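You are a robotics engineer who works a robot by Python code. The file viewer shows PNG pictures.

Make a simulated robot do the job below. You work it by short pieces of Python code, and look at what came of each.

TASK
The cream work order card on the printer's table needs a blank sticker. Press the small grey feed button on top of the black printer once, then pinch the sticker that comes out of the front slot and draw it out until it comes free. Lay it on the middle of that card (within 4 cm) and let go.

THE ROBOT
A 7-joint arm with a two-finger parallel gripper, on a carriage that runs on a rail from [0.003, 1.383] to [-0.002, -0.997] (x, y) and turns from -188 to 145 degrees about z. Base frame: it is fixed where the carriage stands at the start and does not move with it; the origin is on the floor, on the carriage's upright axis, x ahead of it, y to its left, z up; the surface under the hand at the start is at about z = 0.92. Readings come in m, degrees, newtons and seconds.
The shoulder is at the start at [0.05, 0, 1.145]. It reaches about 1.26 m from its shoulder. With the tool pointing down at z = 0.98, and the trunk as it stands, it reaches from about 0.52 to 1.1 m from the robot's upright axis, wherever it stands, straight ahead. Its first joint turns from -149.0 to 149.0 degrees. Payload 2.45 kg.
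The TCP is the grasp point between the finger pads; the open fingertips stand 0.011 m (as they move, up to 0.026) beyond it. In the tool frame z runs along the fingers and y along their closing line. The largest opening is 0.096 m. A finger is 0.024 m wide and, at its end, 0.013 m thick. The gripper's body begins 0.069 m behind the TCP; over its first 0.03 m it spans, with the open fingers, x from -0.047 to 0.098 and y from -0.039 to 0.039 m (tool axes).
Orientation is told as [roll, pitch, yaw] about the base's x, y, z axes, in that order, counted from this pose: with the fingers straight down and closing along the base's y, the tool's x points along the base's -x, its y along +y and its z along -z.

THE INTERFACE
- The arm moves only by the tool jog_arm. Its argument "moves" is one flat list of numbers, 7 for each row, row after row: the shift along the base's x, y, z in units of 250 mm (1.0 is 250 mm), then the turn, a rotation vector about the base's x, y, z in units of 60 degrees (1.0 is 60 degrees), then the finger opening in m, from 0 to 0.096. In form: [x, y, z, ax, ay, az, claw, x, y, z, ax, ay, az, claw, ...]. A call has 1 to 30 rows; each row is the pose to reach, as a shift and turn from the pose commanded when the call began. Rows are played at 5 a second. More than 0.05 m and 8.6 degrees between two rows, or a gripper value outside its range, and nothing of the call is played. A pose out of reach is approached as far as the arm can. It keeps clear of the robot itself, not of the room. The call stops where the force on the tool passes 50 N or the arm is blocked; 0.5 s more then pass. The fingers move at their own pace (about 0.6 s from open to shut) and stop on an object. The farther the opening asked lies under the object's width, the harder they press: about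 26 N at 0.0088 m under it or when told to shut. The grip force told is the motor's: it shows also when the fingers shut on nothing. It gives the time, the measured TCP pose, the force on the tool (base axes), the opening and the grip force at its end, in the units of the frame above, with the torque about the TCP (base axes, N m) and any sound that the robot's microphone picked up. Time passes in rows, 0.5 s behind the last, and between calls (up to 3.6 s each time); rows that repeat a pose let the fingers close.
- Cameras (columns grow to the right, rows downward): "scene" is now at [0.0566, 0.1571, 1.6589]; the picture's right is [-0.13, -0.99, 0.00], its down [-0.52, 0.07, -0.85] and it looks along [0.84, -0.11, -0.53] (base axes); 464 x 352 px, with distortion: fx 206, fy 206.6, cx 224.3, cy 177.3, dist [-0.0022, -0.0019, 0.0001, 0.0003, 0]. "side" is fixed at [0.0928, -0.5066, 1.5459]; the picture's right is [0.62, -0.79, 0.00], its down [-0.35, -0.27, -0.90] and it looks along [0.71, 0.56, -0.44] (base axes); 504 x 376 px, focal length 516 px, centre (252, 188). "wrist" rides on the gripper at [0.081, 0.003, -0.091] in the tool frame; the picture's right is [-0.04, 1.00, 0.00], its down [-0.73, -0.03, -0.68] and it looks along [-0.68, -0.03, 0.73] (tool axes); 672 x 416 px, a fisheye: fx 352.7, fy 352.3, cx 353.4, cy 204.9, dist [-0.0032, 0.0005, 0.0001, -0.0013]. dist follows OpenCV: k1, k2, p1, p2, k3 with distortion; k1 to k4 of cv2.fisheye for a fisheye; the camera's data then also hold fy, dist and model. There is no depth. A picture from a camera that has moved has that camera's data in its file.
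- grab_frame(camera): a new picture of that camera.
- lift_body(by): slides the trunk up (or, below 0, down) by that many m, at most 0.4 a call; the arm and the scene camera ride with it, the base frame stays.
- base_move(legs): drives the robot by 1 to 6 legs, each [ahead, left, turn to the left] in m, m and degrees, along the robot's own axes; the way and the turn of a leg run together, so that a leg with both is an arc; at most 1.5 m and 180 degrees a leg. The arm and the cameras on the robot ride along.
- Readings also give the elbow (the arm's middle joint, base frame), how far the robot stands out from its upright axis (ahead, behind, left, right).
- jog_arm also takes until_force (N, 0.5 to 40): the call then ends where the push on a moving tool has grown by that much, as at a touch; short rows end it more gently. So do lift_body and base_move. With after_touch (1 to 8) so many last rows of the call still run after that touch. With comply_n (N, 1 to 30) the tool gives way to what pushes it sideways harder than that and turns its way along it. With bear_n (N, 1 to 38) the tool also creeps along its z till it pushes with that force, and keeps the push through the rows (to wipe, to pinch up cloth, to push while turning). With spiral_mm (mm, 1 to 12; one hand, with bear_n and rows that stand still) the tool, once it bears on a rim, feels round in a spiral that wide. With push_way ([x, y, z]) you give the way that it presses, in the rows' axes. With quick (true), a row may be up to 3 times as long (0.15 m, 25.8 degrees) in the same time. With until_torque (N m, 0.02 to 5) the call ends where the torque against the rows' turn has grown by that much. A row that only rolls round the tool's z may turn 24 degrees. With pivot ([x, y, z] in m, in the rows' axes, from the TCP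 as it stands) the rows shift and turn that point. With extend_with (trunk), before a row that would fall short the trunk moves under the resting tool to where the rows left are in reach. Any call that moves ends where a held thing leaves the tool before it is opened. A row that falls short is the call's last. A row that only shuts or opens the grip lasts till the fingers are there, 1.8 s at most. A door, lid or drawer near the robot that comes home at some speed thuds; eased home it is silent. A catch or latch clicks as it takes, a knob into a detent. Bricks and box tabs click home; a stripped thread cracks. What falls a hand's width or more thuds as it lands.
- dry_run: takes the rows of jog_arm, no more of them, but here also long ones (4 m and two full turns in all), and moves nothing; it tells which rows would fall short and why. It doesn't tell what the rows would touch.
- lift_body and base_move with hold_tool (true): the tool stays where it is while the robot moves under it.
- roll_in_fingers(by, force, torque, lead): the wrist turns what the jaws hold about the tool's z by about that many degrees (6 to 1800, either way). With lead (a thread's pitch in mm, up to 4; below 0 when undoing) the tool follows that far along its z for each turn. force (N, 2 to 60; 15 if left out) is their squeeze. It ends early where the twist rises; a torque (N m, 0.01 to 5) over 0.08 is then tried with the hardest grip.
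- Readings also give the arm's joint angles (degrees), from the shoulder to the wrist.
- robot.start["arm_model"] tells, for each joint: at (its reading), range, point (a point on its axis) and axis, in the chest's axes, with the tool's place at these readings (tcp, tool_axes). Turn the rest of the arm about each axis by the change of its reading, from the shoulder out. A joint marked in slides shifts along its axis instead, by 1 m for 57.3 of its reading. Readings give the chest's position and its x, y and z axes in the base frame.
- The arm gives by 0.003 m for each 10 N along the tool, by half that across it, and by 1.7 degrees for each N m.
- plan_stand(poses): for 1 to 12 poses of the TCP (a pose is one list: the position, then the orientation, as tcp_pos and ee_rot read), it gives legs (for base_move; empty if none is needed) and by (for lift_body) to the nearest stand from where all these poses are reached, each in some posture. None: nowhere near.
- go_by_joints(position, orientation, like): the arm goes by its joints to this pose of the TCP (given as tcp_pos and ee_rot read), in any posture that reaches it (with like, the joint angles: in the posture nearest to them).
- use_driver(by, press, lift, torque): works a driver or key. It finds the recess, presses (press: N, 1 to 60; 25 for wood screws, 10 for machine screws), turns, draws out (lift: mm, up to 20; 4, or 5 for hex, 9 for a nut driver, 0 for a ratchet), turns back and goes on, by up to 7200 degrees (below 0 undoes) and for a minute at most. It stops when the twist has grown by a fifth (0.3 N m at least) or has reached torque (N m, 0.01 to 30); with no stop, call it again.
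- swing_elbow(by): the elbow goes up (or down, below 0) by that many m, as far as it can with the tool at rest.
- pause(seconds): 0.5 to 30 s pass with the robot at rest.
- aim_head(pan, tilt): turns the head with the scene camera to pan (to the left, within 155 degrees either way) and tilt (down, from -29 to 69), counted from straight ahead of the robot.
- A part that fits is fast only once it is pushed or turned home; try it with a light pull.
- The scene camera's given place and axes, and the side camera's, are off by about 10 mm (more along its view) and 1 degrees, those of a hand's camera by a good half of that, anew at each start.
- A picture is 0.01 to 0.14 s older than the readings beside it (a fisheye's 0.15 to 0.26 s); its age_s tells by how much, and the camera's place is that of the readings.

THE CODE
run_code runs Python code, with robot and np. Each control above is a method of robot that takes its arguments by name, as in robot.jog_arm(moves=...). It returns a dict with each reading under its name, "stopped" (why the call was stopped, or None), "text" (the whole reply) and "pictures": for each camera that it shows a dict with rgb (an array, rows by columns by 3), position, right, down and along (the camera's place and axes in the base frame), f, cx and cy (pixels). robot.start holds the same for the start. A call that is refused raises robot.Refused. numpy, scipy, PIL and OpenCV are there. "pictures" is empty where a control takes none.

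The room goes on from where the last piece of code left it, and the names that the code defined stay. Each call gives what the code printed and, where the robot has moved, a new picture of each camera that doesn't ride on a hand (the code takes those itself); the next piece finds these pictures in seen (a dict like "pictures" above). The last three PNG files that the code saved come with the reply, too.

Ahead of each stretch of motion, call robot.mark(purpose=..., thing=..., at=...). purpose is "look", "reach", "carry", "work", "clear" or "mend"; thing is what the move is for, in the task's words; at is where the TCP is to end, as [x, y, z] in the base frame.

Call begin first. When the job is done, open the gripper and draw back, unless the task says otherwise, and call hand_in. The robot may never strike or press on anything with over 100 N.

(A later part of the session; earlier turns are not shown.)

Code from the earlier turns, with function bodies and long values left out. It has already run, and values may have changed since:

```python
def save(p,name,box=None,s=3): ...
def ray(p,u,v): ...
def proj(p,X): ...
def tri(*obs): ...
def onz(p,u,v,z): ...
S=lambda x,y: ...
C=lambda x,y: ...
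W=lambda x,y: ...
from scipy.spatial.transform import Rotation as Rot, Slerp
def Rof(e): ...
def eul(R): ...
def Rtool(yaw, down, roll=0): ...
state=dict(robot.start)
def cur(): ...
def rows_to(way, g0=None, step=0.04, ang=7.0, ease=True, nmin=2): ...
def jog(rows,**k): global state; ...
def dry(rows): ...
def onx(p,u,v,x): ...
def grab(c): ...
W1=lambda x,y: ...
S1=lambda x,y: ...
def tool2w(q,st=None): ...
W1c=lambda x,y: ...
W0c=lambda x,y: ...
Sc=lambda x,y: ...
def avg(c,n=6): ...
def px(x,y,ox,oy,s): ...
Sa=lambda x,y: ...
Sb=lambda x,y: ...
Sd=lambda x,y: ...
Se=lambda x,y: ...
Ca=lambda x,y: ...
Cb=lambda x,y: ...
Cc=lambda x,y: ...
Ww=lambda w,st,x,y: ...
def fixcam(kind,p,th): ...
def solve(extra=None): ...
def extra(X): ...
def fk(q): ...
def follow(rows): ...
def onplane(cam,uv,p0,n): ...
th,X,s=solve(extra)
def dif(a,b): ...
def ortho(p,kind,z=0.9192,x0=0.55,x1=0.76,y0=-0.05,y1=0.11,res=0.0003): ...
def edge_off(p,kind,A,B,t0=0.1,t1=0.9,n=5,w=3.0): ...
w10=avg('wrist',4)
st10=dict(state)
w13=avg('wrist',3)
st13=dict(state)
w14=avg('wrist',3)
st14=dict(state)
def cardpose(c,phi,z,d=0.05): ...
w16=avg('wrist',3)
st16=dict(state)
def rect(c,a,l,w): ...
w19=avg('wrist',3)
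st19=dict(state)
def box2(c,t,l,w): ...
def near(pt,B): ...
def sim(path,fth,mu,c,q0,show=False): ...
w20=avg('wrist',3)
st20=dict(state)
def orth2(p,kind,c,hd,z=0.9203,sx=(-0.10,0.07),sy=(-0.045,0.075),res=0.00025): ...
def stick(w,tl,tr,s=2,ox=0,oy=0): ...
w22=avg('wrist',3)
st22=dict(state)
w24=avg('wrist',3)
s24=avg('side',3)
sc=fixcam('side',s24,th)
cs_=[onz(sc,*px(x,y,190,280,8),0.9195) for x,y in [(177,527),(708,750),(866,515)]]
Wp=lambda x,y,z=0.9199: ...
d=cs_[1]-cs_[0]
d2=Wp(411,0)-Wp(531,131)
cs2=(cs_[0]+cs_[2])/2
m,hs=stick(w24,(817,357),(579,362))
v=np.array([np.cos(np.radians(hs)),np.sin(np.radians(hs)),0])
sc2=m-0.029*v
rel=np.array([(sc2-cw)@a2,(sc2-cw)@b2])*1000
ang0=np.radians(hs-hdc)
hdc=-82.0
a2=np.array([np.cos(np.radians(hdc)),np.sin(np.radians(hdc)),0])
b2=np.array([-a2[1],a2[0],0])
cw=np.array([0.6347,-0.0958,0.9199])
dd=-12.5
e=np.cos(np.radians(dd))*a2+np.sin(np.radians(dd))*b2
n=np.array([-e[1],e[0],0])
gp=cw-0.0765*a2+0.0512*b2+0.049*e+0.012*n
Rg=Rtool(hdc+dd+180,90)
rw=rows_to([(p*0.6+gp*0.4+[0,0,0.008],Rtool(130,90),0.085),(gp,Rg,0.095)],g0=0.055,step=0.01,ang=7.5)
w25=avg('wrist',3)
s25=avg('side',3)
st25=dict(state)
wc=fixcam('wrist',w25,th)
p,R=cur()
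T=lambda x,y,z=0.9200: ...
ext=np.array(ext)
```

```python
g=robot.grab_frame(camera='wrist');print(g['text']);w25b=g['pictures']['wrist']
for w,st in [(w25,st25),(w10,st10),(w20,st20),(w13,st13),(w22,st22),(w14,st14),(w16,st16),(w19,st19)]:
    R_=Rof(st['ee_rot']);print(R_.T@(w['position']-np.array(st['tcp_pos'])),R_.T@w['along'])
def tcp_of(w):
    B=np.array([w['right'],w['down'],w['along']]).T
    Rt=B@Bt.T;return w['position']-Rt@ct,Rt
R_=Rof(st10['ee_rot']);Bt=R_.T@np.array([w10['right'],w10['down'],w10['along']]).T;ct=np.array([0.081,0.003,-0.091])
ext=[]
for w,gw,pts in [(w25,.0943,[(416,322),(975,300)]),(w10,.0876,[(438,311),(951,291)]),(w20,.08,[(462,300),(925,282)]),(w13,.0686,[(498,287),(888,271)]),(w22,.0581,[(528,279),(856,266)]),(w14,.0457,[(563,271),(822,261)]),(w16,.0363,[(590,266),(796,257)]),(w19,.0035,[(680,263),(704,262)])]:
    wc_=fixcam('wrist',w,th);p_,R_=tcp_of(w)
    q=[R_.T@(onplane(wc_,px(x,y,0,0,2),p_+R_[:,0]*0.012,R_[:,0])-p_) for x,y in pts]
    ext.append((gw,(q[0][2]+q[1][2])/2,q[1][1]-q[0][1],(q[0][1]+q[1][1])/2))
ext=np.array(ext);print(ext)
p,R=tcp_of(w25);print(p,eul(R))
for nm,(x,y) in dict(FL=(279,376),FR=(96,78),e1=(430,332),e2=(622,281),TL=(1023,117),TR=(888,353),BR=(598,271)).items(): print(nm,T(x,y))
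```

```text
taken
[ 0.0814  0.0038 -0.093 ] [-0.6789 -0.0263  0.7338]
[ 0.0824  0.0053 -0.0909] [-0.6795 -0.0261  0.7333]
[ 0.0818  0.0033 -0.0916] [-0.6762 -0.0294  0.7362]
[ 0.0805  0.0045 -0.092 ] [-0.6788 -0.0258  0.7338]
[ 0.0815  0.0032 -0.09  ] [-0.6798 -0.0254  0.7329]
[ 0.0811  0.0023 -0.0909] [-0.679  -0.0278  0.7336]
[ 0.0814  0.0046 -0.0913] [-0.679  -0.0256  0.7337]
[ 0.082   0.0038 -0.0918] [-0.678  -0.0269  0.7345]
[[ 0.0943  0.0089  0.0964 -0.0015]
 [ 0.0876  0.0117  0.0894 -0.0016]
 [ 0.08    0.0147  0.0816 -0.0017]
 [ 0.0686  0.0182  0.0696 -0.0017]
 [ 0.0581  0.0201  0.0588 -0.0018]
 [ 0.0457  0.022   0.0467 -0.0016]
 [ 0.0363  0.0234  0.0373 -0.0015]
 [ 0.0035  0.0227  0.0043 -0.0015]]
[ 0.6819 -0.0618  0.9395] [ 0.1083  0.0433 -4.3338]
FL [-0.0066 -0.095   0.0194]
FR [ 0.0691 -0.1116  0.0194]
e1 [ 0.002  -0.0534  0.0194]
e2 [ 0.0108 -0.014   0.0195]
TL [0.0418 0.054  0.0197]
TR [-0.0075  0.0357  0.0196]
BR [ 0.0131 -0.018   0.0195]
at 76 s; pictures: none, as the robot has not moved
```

```python
robot.mark(purpose='mend',thing='sticker, to the middle of the card',at=[0.681,-0.075,0.939])
dz=[-0.002,-0.004]+list(np.arange(-0.0055,-0.0126,-0.0009))
r=jog(np.array([[0,0,z/0.25,0,0,0,0.095] for z in dz]),until_force=2.0)
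extf=np.poly1d(np.polyfit(ext[:7,0],ext[:7,1],2))
ty=R[:,1]*[1,1,0]
def stroke(w0,ws,z0):
    rows=[];prev=w0
    for w_ in ws:
        for wa in ((prev+w_)/2,w_):
            d=-ty*(w0-wa)/2+[0,0,z0+extf(wa)-extf(w0)]
            rows.append(list(d/0.25)+[0,0,0,w_])
        prev=w_
    return rows
ws=list(np.arange(0.091,0.069,-0.004))
rows=[[0,0,-0.001/0.25,0,0,0,0.095]]+stroke(0.095,ws,-0.0012)
r=jog(np.array(rows))
w26=avg('wrist',3);s26=avg('side',3);st26=dict(state);print(ws[-1])
save(w26,'wrist.png',None,2)
save(s26,'side.png',(190,280,320,376),8)
```

```text
t: 77.8
tcp_pos: [0.6826, -0.0623, 0.9313]
ee_rot: [-0.1, -0.1, -4.1]
contact_force: [-0.7, 0.5, 0.4]
moment: [-0.02, -0.01, 0.0]
grip_width: 0.0948
grip_force: 0.7
joint angles: [5.7, 90.3, 5.0, 5.0, 0.0, -90.3, -1.6]
elbow: [0.5828, -0.0565, 1.1464]
joints allow a turn about the tool's z of: [170.0, -170.0]
trunk travel left (down, up): [-0.65, 0.06]
robot x, y, heading: [0.0013, -0.0003, -0.1]
stands out: [0.731, 0.267, 1.593, 1.208]
chest position: [-0.0005, 0.0002, 1.1446]
chest axes: [[1.0, 0.0, 0.0001], [0.0, 1.0, 0.0], [-0.0001, 0.0, 1.0]]
head pan, tilt: [-7.2, 31.9]
stopped in row 8: the force on the tool changed by as much as was asked; the commanded pose now lies on the row's line, as far along as the tool got
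t: 81.1
tcp_pos: [0.6828, -0.0757, 0.9396]
ee_rot: [0.2, 0.3, -4.1]
contact_force: [0.4, -0.1, 4.1]
moment: [-0.03, 0.03, -0.02]
grip_width: 0.0713
grip_force: 0.6
joint angles: [6.9, 91.0, 5.1, 5.1, 0.2, -91.4, -2.8]
elbow: [0.5847, -0.0648, 1.1523]
joints allow a turn about the tool's z of: [170.0, -170.0]
trunk travel left (down, up): [-0.65, 0.06]
robot x, y, heading: [0.0013, -0.0003, -0.1]
stands out: [0.731, 0.267, 1.593, 1.208]
chest position: [-0.0007, 0.0002, 1.1447]
chest axes: [[1.0, 0.0, 0.0003], [0.0, 1.0, 0.0], [-0.0003, 0.0, 1.0]]
head pan, tilt: [-7.2, 31.9]
0.07099999999999998
at 81 s; pictures: scene, side, wrist.png, side.png
```

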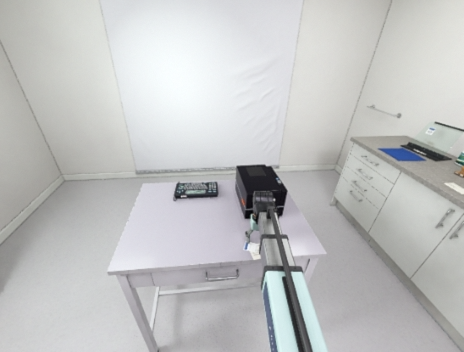

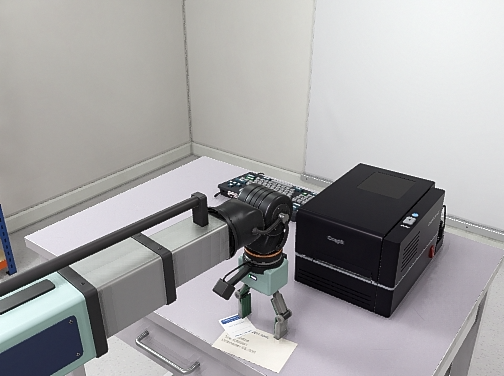

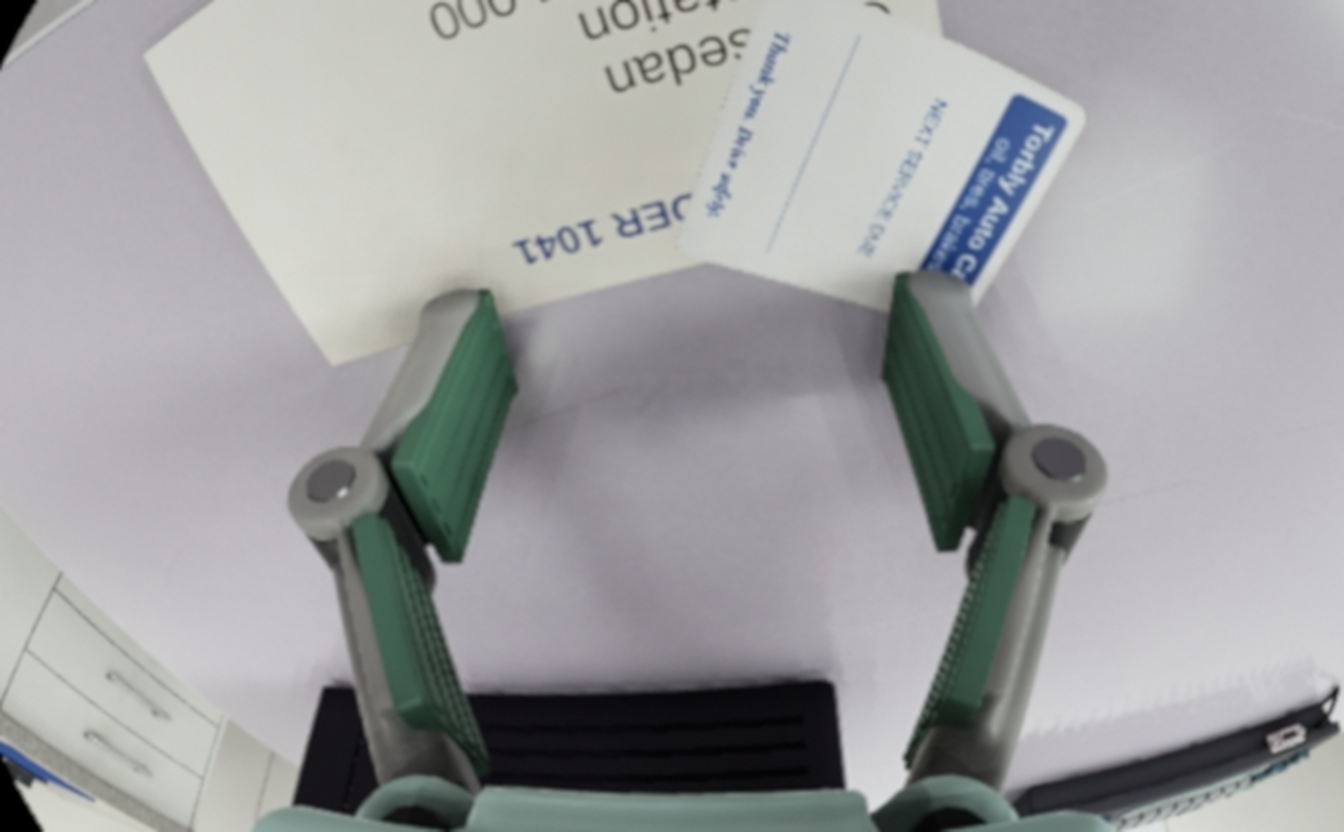

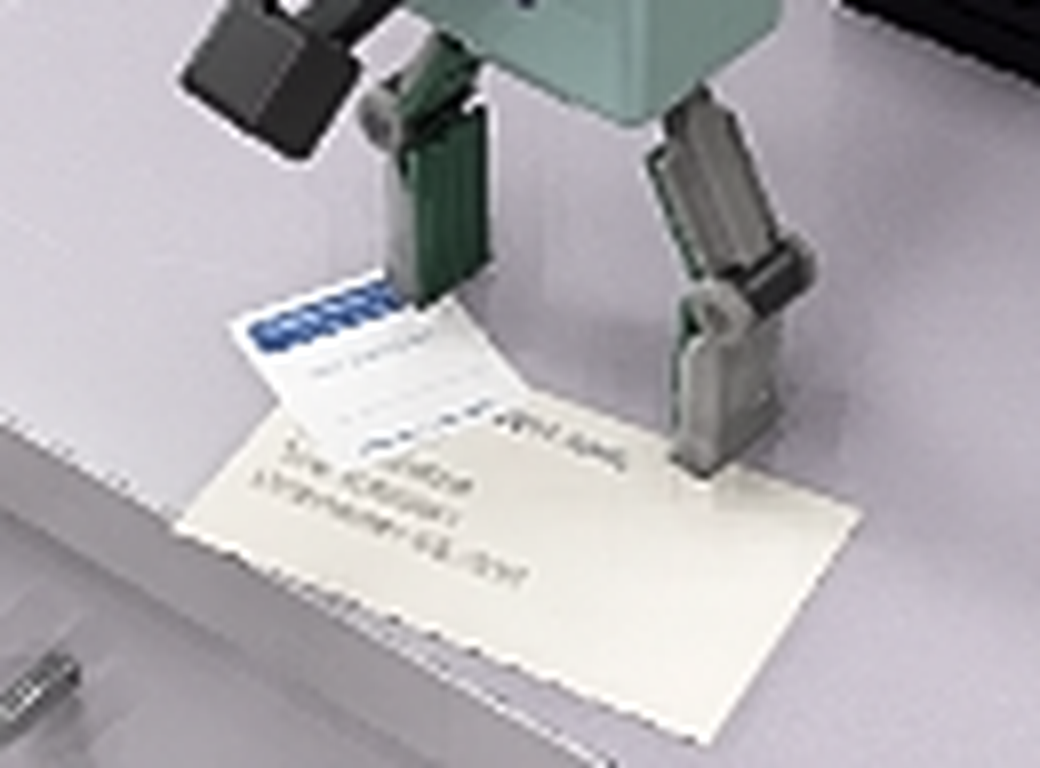

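```python
def cardfrom(w,FLp,FRp):
    wc=fixcam('wrist',w,th);FL,FR=[onz(wc,*px(*q,0,0,2),0.9199) for q in (FLp,FRp)]
    b=(FL-FR)/np.linalg.norm(FL-FR);a=np.array([b[1],-b[0],0]);return (FL+FR)/2-0.0635*a,a,b,np.linalg.norm(FL-FR)
cw,a2,b2,wd=cardfrom(w26,(333,367),(144,56));print(cw,np.degrees(np.arctan2(a2[1],a2[0])),wd)
sc=fixcam('side',s26,th);cs_=[onz(sc,*px(x,y,190,280,8),0.9195) for x,y in [(171,527),(706,746),(863,513)]];d=cs_[1]-cs_[0];print((cs_[0]+cs_[2])/2,np.degrees(np.arctan2(d[1],d[0])))
hdc=-82.0;a2=np.array([np.cos(np.radians(hdc)),np.sin(np.radians(hdc)),0]);b2=np.array([-a2[1],a2[0],0])
cw=(cw+(cs_[0]+cs_[2])/2)/2
dd=-29.0
e=np.cos(np.radians(dd))*a2+np.sin(np.radians(dd))*b2
A_=cw-0.047*a2+0.0255*b2
gp=A_+0.0483*e;gp[2]=0.943;print(gp,'B',((gp+0.0483*e-cw)@a2,(gp+0.0483*e-cw)@b2))
Rg=Rtool(hdc+dd+180,90)
p,R=cur()
robot.mark(purpose='mend',thing='sticker, to the middle of the card',at=[float(x) for x in gp])
rw=rows_to([(p+[0,0,0.007],R,0.071),(p*0.5+gp*0.5+[0,0,0.006],Rtool(77,90),0.082),(gp,Rg,0.082)],g0=0.071,step=0.012,ang=6)
r=jog(rw)
w27=avg('wrist',3);s27=avg('side',3);st27=dict(state)
save(w27,'wrist.png',None,2)
save(s27,'side.png',(190,280,320,376),8)
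```

```text
[ 0.6332 -0.0978  0.9199] -80.42754080340451 0.0769717480638188
[ 0.6334 -0.0949  0.9195] -81.68521699101274
[ 0.6347 -0.0913  0.943 ] B (np.float64(0.037488263709665626), np.float64(-0.021332609315796256))
t: 83.0
tcp_pos: [0.6324, -0.0904, 0.9423]
ee_rot: [0.2, -0.2, -21.2]
contact_force: [-0.6, 0.9, -0.4]
moment: [-0.02, -0.04, -0.04]
grip_width: 0.0818
grip_force: 0.0
joint angles: [8.8, 91.4, 3.7, 3.7, 0.2, -91.1, 12.4]
elbow: [0.5322, -0.0797, 1.1578]
joints allow a turn about the tool's z of: [160.0, -180.0]
trunk travel left (down, up): [-0.65, 0.06]
robot x, y, heading: [0.0013, -0.0003, -0.1]
stands out: [0.683, 0.267, 1.593, 1.208]
chest position: [-0.0004, 0.0002, 1.1446]
chest axes: [[1.0, 0.0, 0.0], [0.0, 1.0, 0.0], [0.0, 0.0, 1.0]]
head pan, tilt: [-7.2, 31.9]
at 83 s; pictures: scene, side, wrist.png, side.png
```

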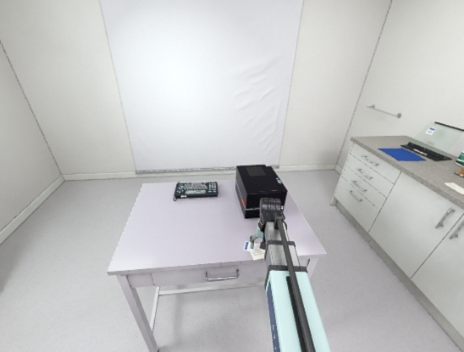

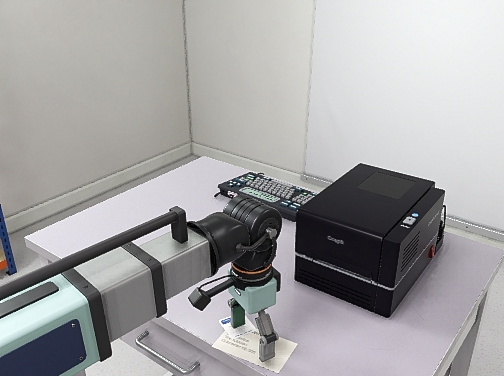

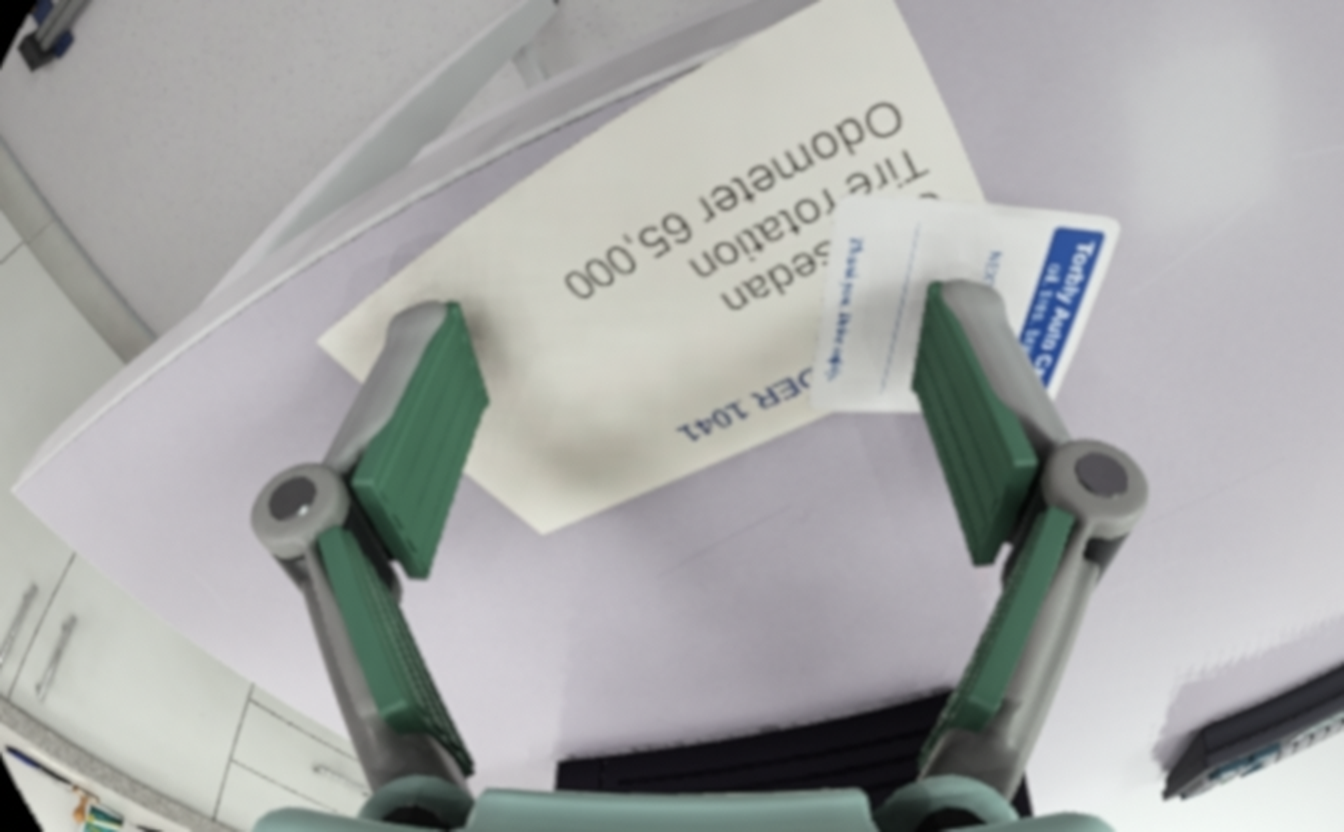

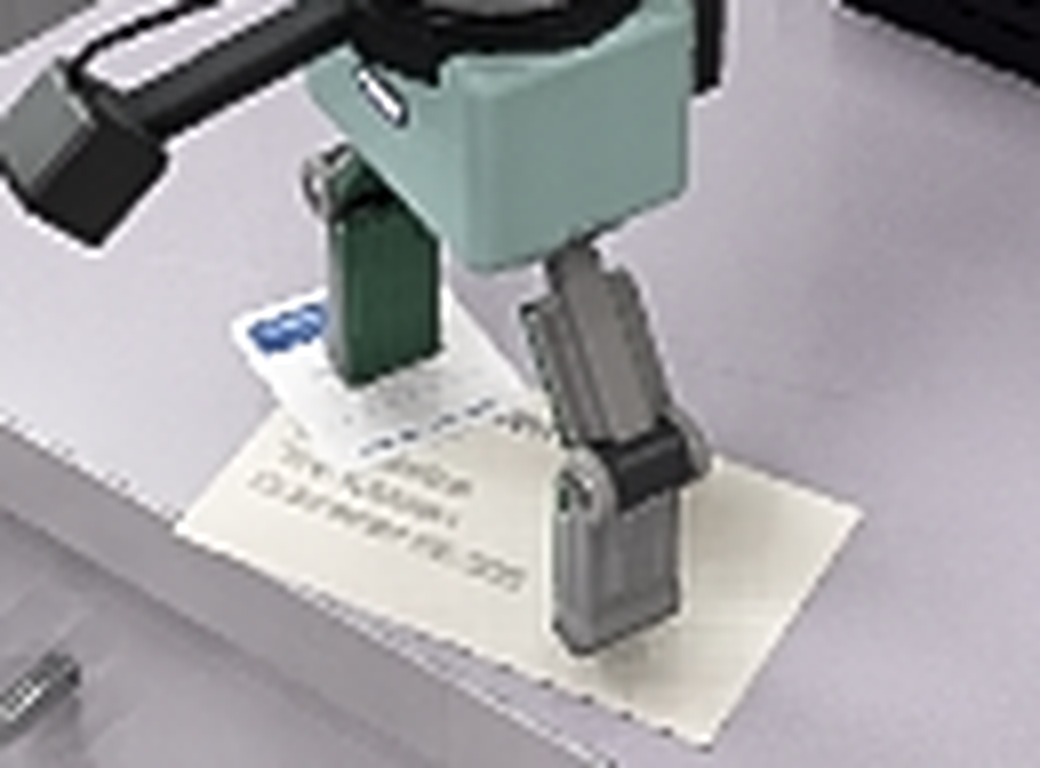

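```python
p,R=cur();ty=R[:,1]*[1,1,0];ty/=np.linalg.norm(ty);tax=np.cross(ty,[0,0,1])
dz=[-0.002,-0.0035]+list(np.arange(-0.0045,-0.0106,-0.0006))
r=jog(np.array([[0,0,z/0.25,0,0,0,0.082] for z in dz]),until_force=1.8)
r=jog(np.array([[0,0,-0.0009/0.25,0,0,0,0.082]]*2))
print('torque raising the sticker-side finger',np.array(r['moment'])@tax)
w28=avg('wrist',3)
save(w28,'wrist.png',None,2)
```

```text
t: 84.8
tcp_pos: [0.6341, -0.0909, 0.9372]
ee_rot: [0.2, -0.1, -21.2]
contact_force: [-0.1, -0.2, 0.6]
moment: [0.01, 0.02, -0.02]
grip_width: 0.0818
grip_force: 0.4
joint angles: [8.9, 90.9, 3.7, 3.7, 0.2, -90.6, 12.2]
elbow: [0.5378, -0.0775, 1.1526]
joints allow a turn about the tool's z of: [160.0, -180.0]
trunk travel left (down, up): [-0.65, 0.06]
robot x, y, heading: [0.0013, -0.0003, -0.1]
stands out: [0.683, 0.267, 1.593, 1.208]
chest position: [-0.0004, 0.0002, 1.1446]
chest axes: [[1.0, 0.0, 0.0], [0.0, 1.0, 0.0], [0.0, 0.0, 1.0]]
head pan, tilt: [-7.2, 31.9]
stopped in row 7: the force on the tool changed by as much as was asked; the commanded pose now lies on the row's line, as far along as the tool got
t: 85.4
tcp_pos: [0.6345, -0.0909, 0.9371]
ee_rot: [0.2, -0.1, -21.2]
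contact_force: [-0.7, 0.8, 2.6]
moment: [0.07, -0.03, 0.03]
grip_width: 0.0818
grip_force: 0.1
joint angles: [8.9, 90.9, 3.7, 3.7, 0.2, -90.6, 12.2]
elbow: [0.5377, -0.0754, 1.154]
joints allow a turn about the tool's z of: [160.0, -180.0]
trunk travel left (down, up): [-0.65, 0.06]
robot x, y, heading: [0.0013, -0.0003, -0.1]
stands out: [0.684, 0.267, 1.593, 1.208]
chest position: [-0.0006, 0.0002, 1.1446]
chest axes: [[1.0, 0.0, 0.0002], [0.0, 1.0, 0.0], [-0.0002, 0.0, 1.0]]
head pan, tilt: [-7.2, 31.9]
torque raising the sticker-side finger 0.07611137081934971
at 85 s; pictures: scene, side, wrist.png
```

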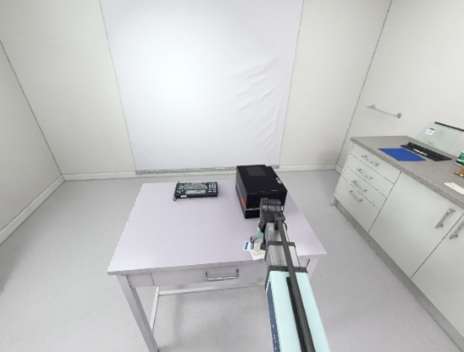

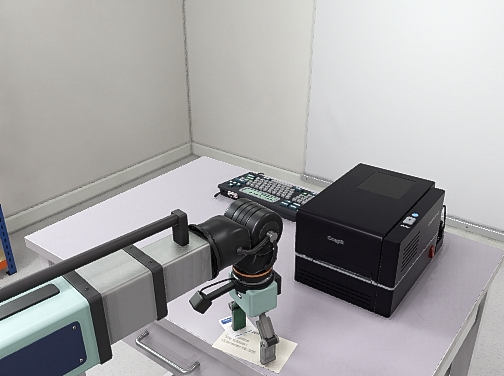

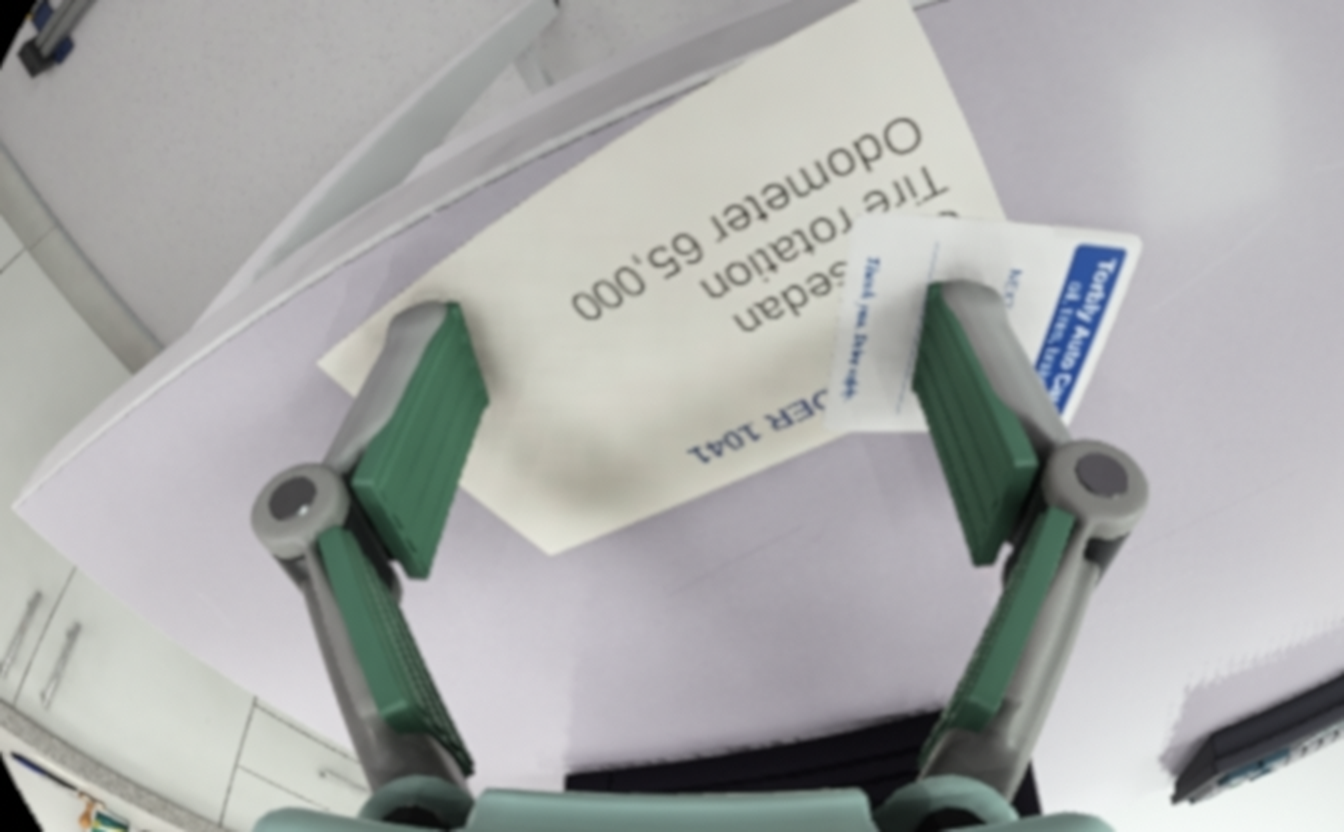

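```python
robot.mark(purpose='mend',thing='sticker, to the middle of the card',at=[0.631,-0.098,0.942])
rows=np.array([[0,0,-0.0004/0.25,0,0,0,0.082]]+stroke(0.082,[0.078,0.074,0.070,0.066],-0.0004))
rows[:,3:6]=tax*0.17/60
r=jog(rows)
print('torque',np.array(r['moment'])@tax)
w29=avg('wrist',3);s29=avg('side',3)
save(w29,'wrist.png',None,2)
save(s29,'side.png',(190,280,320,376),8)
```

```text
t: 87.4
tcp_pos: [0.6321, -0.1001, 0.9422]
ee_rot: [0.3, -0.2, -21.2]
contact_force: [0.0, 0.9, 3.7]
moment: [0.05, 0.0, 0.01]
grip_width: 0.066
grip_force: 1.0
joint angles: [9.7, 91.3, 3.7, 3.7, 0.2, -91.0, 11.5]
elbow: [0.531, -0.0827, 1.1528]
joints allow a turn about the tool's z of: [160.0, -180.0]
trunk travel left (down, up): [-0.65, 0.06]
robot x, y, heading: [0.0013, -0.0003, -0.1]
stands out: [0.681, 0.267, 1.593, 1.208]
chest position: [-0.0005, 0.0003, 1.1446]
chest axes: [[1.0, 0.0, 0.0001], [0.0, 1.0, -0.0001], [-0.0001, 0.0001, 1.0]]
head pan, tilt: [-7.2, 31.9]
torque 0.04661641037204946
at 87 s; pictures: scene, side, wrist.png, side.png
```

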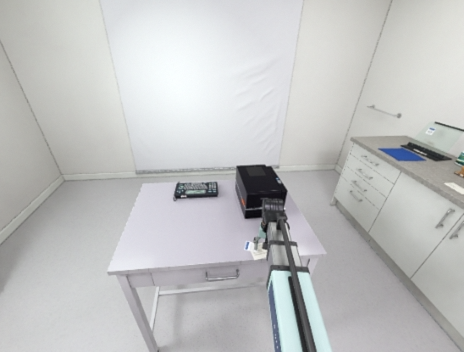

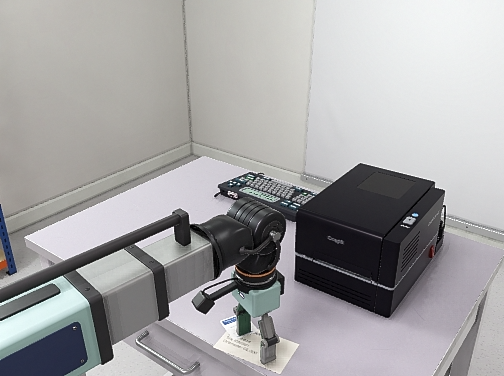

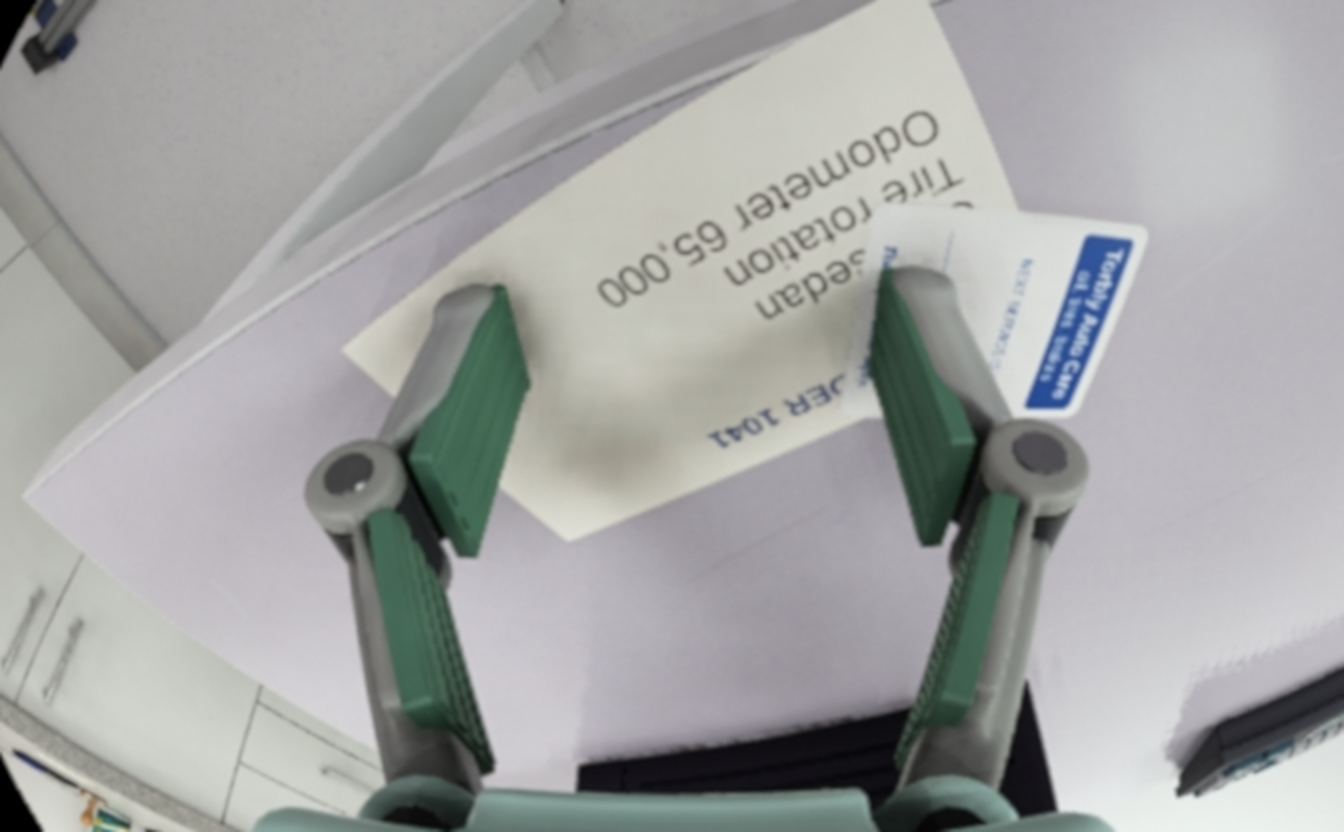

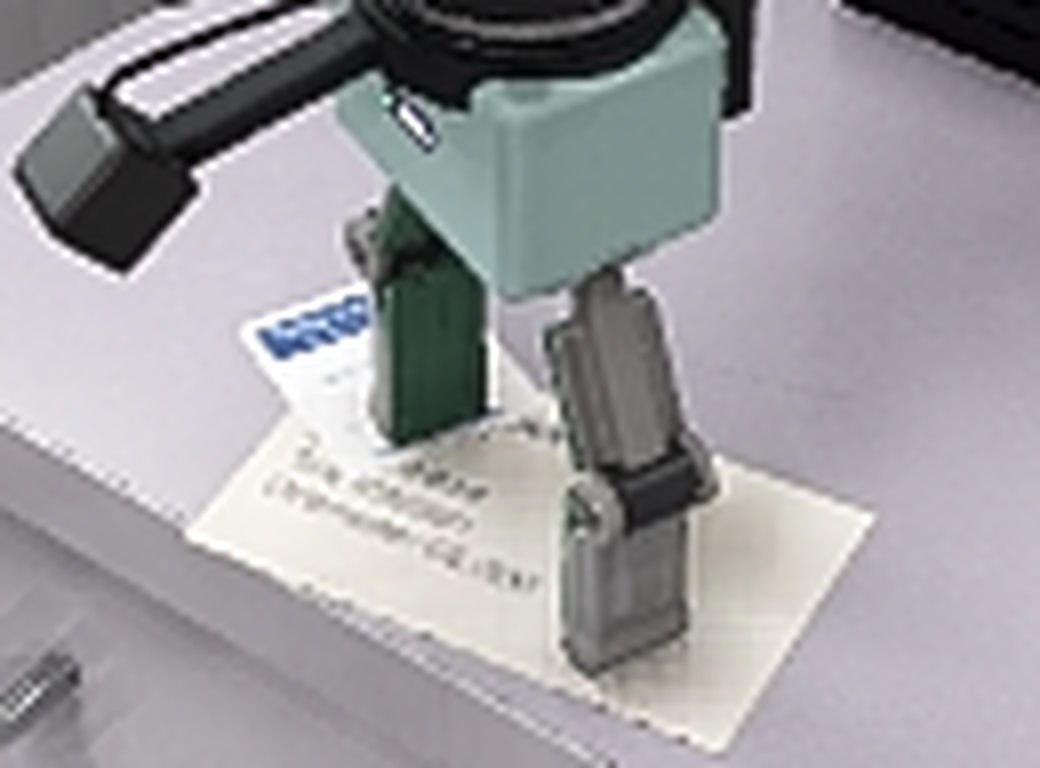

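```python
sc=fixcam('side',s29,th);cs_=[onz(sc,*px(x,y,190,280,8),0.9195) for x,y in [(186,536),(720,754),(876,516)]];d=cs_[1]-cs_[0]
c_now=(cs_[0]+cs_[2])/2;h_now=np.degrees(np.arctan2(d[1],d[0]));print(c_now,h_now)
p,R=cur()
def carry_card(c0,h0,c1,h1,fr,g):
    out=[]
    for f in fr:
        M=Rot.from_euler('z',(h1-h0)*f,degrees=True).as_matrix();c=np.array(c0)+(np.array(c1)-np.array(c0))*f
        q=c+M@(p-np.array(c0));q[2]=p[2];out.append((q,M@R,g))
    return out
way=carry_card(c_now,h_now,[0.648,0.033,0.9195],-3,[0.33,0.66,1.0],0.066)
robot.mark(purpose='mend',thing='cream work order card, back to its place',at=[float(x) for x in way[-1][0]])
rw=rows_to(way,step=0.009,ang=5)
r=jog(rw,bear_n=3.5)
w30=avg('wrist',3);s30=avg('side',3);c30=avg('scene',3)
save(w30,'wrist.png',None,2)
save(s30,'side.png',(130,250,280,360),7)
```

```text
[ 0.6339 -0.0985  0.9195] -81.58133712220031
t: 91.6
tcp_pos: [0.6493, 0.0304, 0.9418]
ee_rot: [0.2, 0.2, 57.3]
contact_force: [0.2, -1.4, 3.1]
moment: [-0.05, 0.04, -0.04]
grip_width: 0.066
grip_force: 0.7
joint angles: [-2.9, 91.3, 4.0, 4.0, 0.1, -91.5, -54.3]
elbow: [0.5514, 0.0269, 1.1548]
joints allow a turn about the tool's z of: [220.0, -110.0]
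trunk travel left (down, up): [-0.65, 0.06]
robot x, y, heading: [0.0013, -0.0003, -0.1]
stands out: [0.698, 0.267, 1.593, 1.208]
chest position: [-0.0006, 0.0001, 1.1446]
chest axes: [[1.0, 0.0, 0.0002], [0.0, 1.0, 0.0001], [-0.0002, -0.0001, 1.0]]
head pan, tilt: [-7.2, 31.9]
at 92 s; pictures: scene, side, wrist.png, side.png
```

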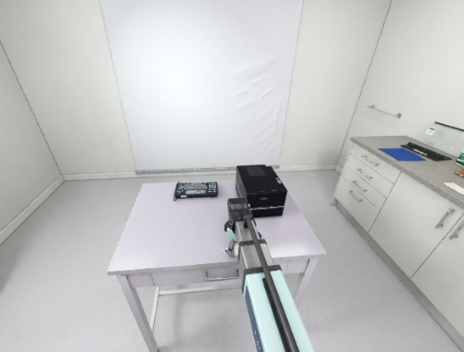

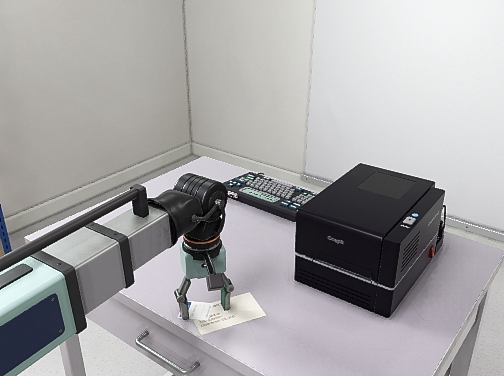

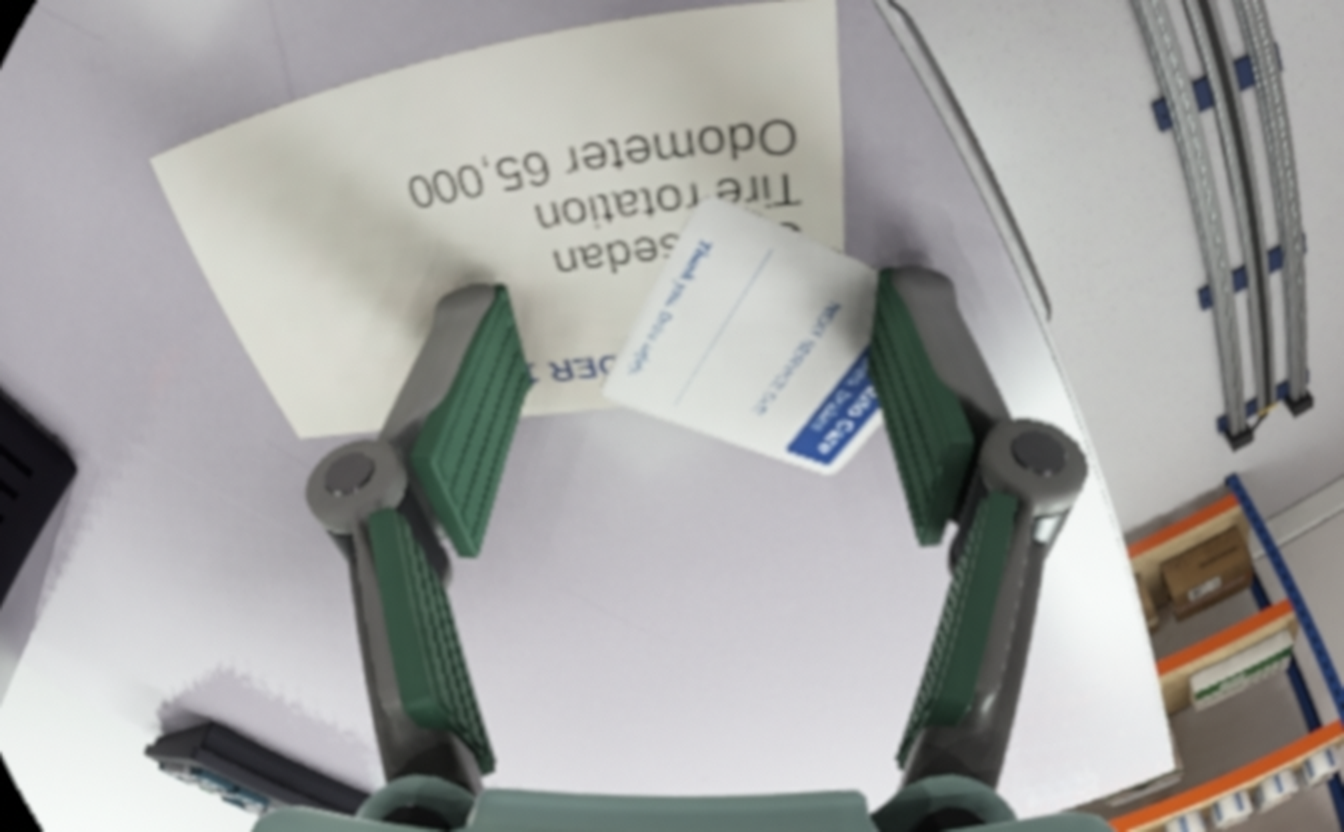

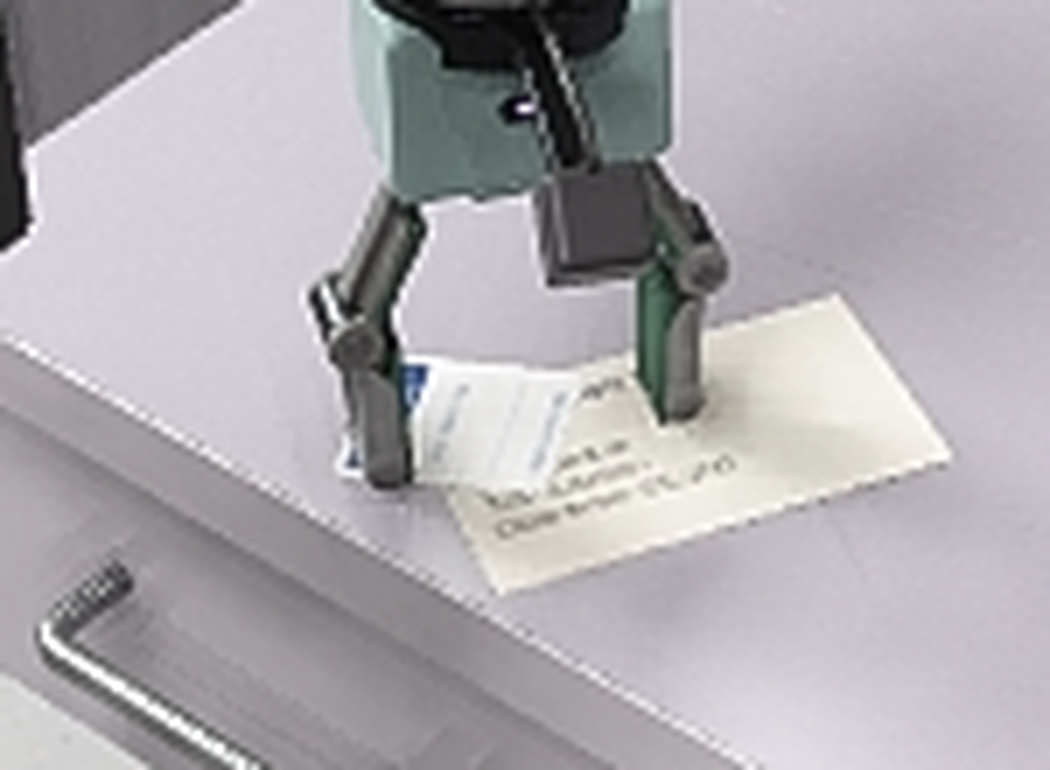

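```python
def card_side(s_,pts,ox,oy,k):
    sc=fixcam('side',s_,th);q=[onz(sc,*px(x,y,ox,oy,k),0.9195) for x,y in pts];d=q[1]-q[0]
    return (q[0]+q[2])/2,np.degrees(np.arctan2(d[1],d[0]))
c_now,h_now=card_side(s30,[(500,594),(953,460),(839,293)],130,250,7);print(c_now,h_now)
a2=np.array([np.cos(np.radians(h_now)),np.sin(np.radians(h_now)),0]);b2=np.array([-a2[1],a2[0],0])
p,R=cur()
seat=c_now+0.012*a2+0.0*b2;seat[2]=0.9445
Rs=Rot.from_rotvec(np.radians(0.0)*b2).as_matrix()@Rtool(h_now+180,90)
robot.mark(purpose='mend',thing='cream work order card, back to its place',at=[float(x) for x in seat])
rw=rows_to([(p+[0,0,0.007],R,0.062),(seat+[-0.006,0.006,0.006],Rs,0.054),(seat+[0,0,0.001],Rs,0.054)],g0=0.066,step=0.012)
r=jog(rw)
p,R=cur()
way=carry_card(c_now,h_now,[0.648,0.033,0.9195],-3,[0.5,1.0],0.054)
robot.mark(purpose='mend',thing='cream work order card, back to its place',at=[float(x) for x in way[-1][0]])
rw=rows_to(way,step=0.0045,ang=3)
rw=np.vstack([[[0,0,0,0,0,0,0.054]]*2,rw]);rw[:,2]-=0.001/0.25
r=jog(rw,bear_n=2.5)
w31=avg('wrist',3);s31=avg('side',3)
save(w31,'wrist.png',None,2)
save(s31,'side.png',(130,250,280,360),7)
```

```text
[ 0.6709 -0.0021  0.9195] -28.832803644968607
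t: 93.6
tcp_pos: [0.6803, -0.0068, 0.944]
ee_rot: [0.2, -0.6, 60.9]
contact_force: [-0.2, 0.9, 1.0]
moment: [0.04, 0.0, 0.0]
grip_width: 0.0536
grip_force: 0.4
joint angles: [0.8, 91.4, 4.9, 4.9, 0.6, -91.3, -61.8]
elbow: [0.5787, -0.0066, 1.1591]
joints allow a turn about the tool's z of: [230.0, -110.0]
trunk travel left (down, up): [-0.65, 0.06]
robot x, y, heading: [0.0013, -0.0003, -0.1]
stands out: [0.725, 0.267, 1.593, 1.208]
chest position: [-0.0004, 0.0002, 1.1446]
chest axes: [[1.0, 0.0, 0.0], [0.0, 1.0, 0.0], [0.0, 0.0, 1.0]]
head pan, tilt: [-7.2, 31.9]
t: 97.1
tcp_pos: [0.6594, 0.0321, 0.9448]
ee_rot: [0.0, -0.5, 87.0]
contact_force: [1.4, -0.4, 2.4]
moment: [0.01, 0.04, -0.05]
grip_width: 0.0537
grip_force: 0.1
joint angles: [-2.9, 91.5, 4.3, 4.3, 0.5, -91.5, -84.1]
elbow: [0.5584, 0.0271, 1.1566]
joints allow a turn about the tool's z of: [250.0, -80.0]
trunk travel left (down, up): [-0.65, 0.06]
robot x, y, heading: [0.0013, -0.0003, -0.1]
stands out: [0.707, 0.267, 1.593, 1.208]
chest position: [-0.0005, 0.0001, 1.1446]
chest axes: [[1.0, 0.0, 0.0001], [0.0, 1.0, 0.0001], [-0.0001, -0.0001, 1.0]]
head pan, tilt: [-7.2, 31.9]
at 97 s; pictures: scene, side, wrist.png, side.png
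```

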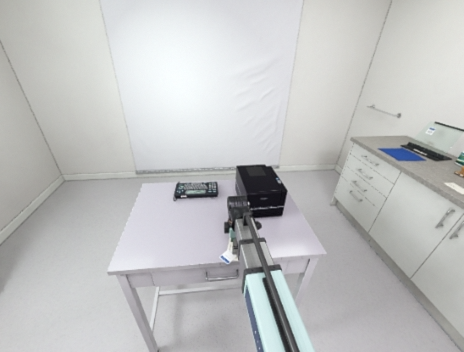

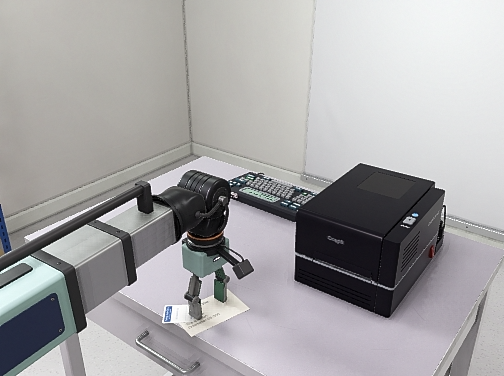

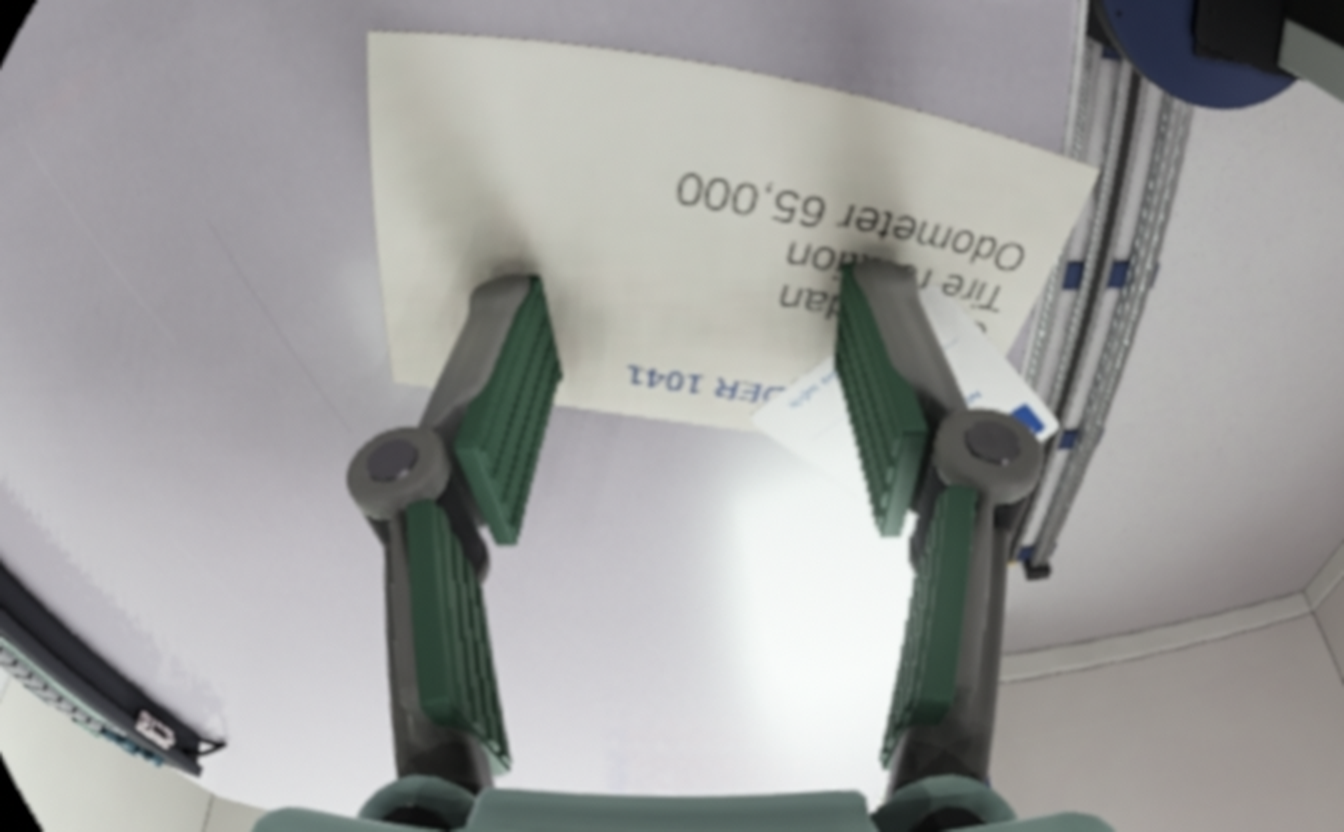

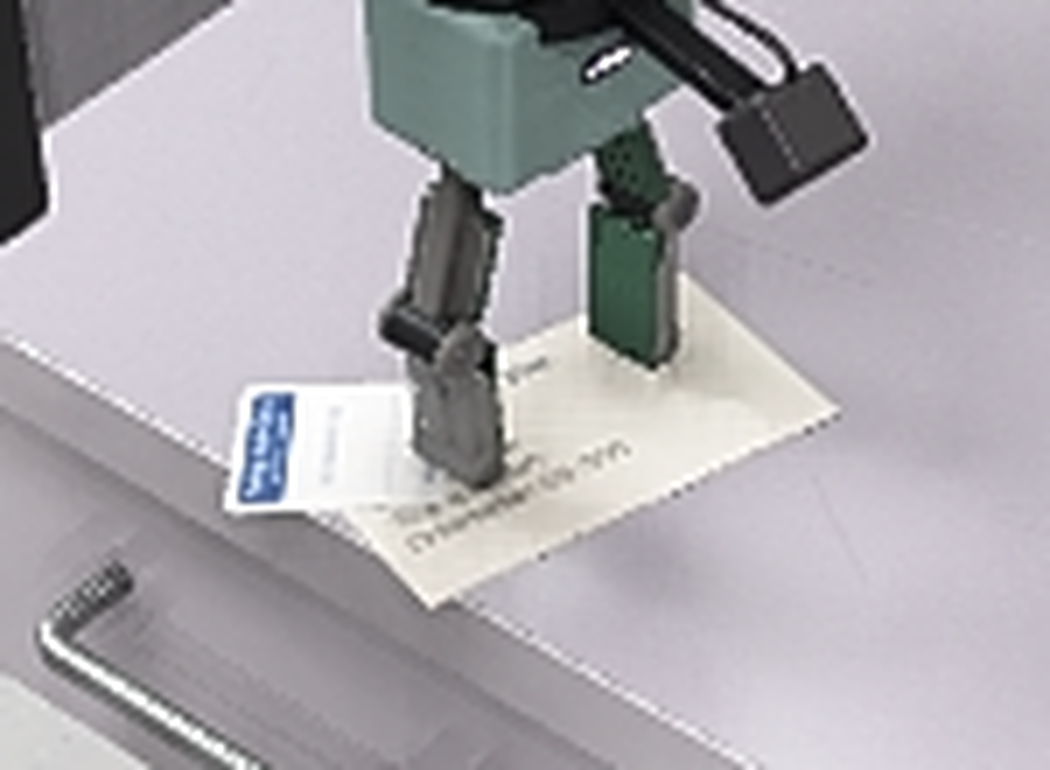

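```python
c_now,h_now=card_side(s31,[(430,609),(840,410),(683,272)],130,250,7)
sc=fixcam('side',s31,th);wc=fixcam('wrist',w31,th)
q=[onz(sc,*px(x,y,130,250,7),0.9195) for x,y in [(430,609),(840,410)]];print(q,h_now)
qw=[onz(wc,*px(x,y,0,0,2),0.9199) for x,y in [(1098,171),(368,31),(394,381)]];print(qw,(qw[0]+qw[2])/2)
print('sticker',[onz(sc,*px(x,y,130,250,7),0.9199) for x,y in [(221,515),(243,384)]],onz(wc,*px(1062,428,0,0,2),0.9203))
print('table edge',[onz(sc,*px(x,y,130,250,7),0.919) for x,y in [(10,342),(220,466),(465,602),(755,765)]],[onz(wc,*px(x,y,0,0,2),0.9195) for x,y in [(1082,10),(1070,150),(1030,360)]])
```

```text
[array([0.5824, 0.0048, 0.9195]), array([ 0.7049, -0.0299,  0.9195])] -15.815585855494119
[array([0.5844, 0.0061, 0.9199]), array([ 0.708 , -0.0306,  0.9199]), array([0.7294, 0.043 , 0.9199])] [0.6569 0.0245 0.9199]
sticker [array([0.5749, 0.0713, 0.9199]), array([0.6154, 0.1052, 0.9199])] [0.5771 0.0729 0.9203]
table edge [array([0.59  , 0.1704, 0.919 ]), array([0.5889, 0.0864, 0.919 ]), array([ 0.5899, -0.0001,  0.919 ]), array([ 0.5905, -0.0925,  0.919 ])] [array([ 0.5919, -0.024 ,  0.9195]), array([0.5909, 0.0022, 0.9195]), array([0.5904, 0.0513, 0.9195])]
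at 97 s; pictures: none, as the robot has not moved
```

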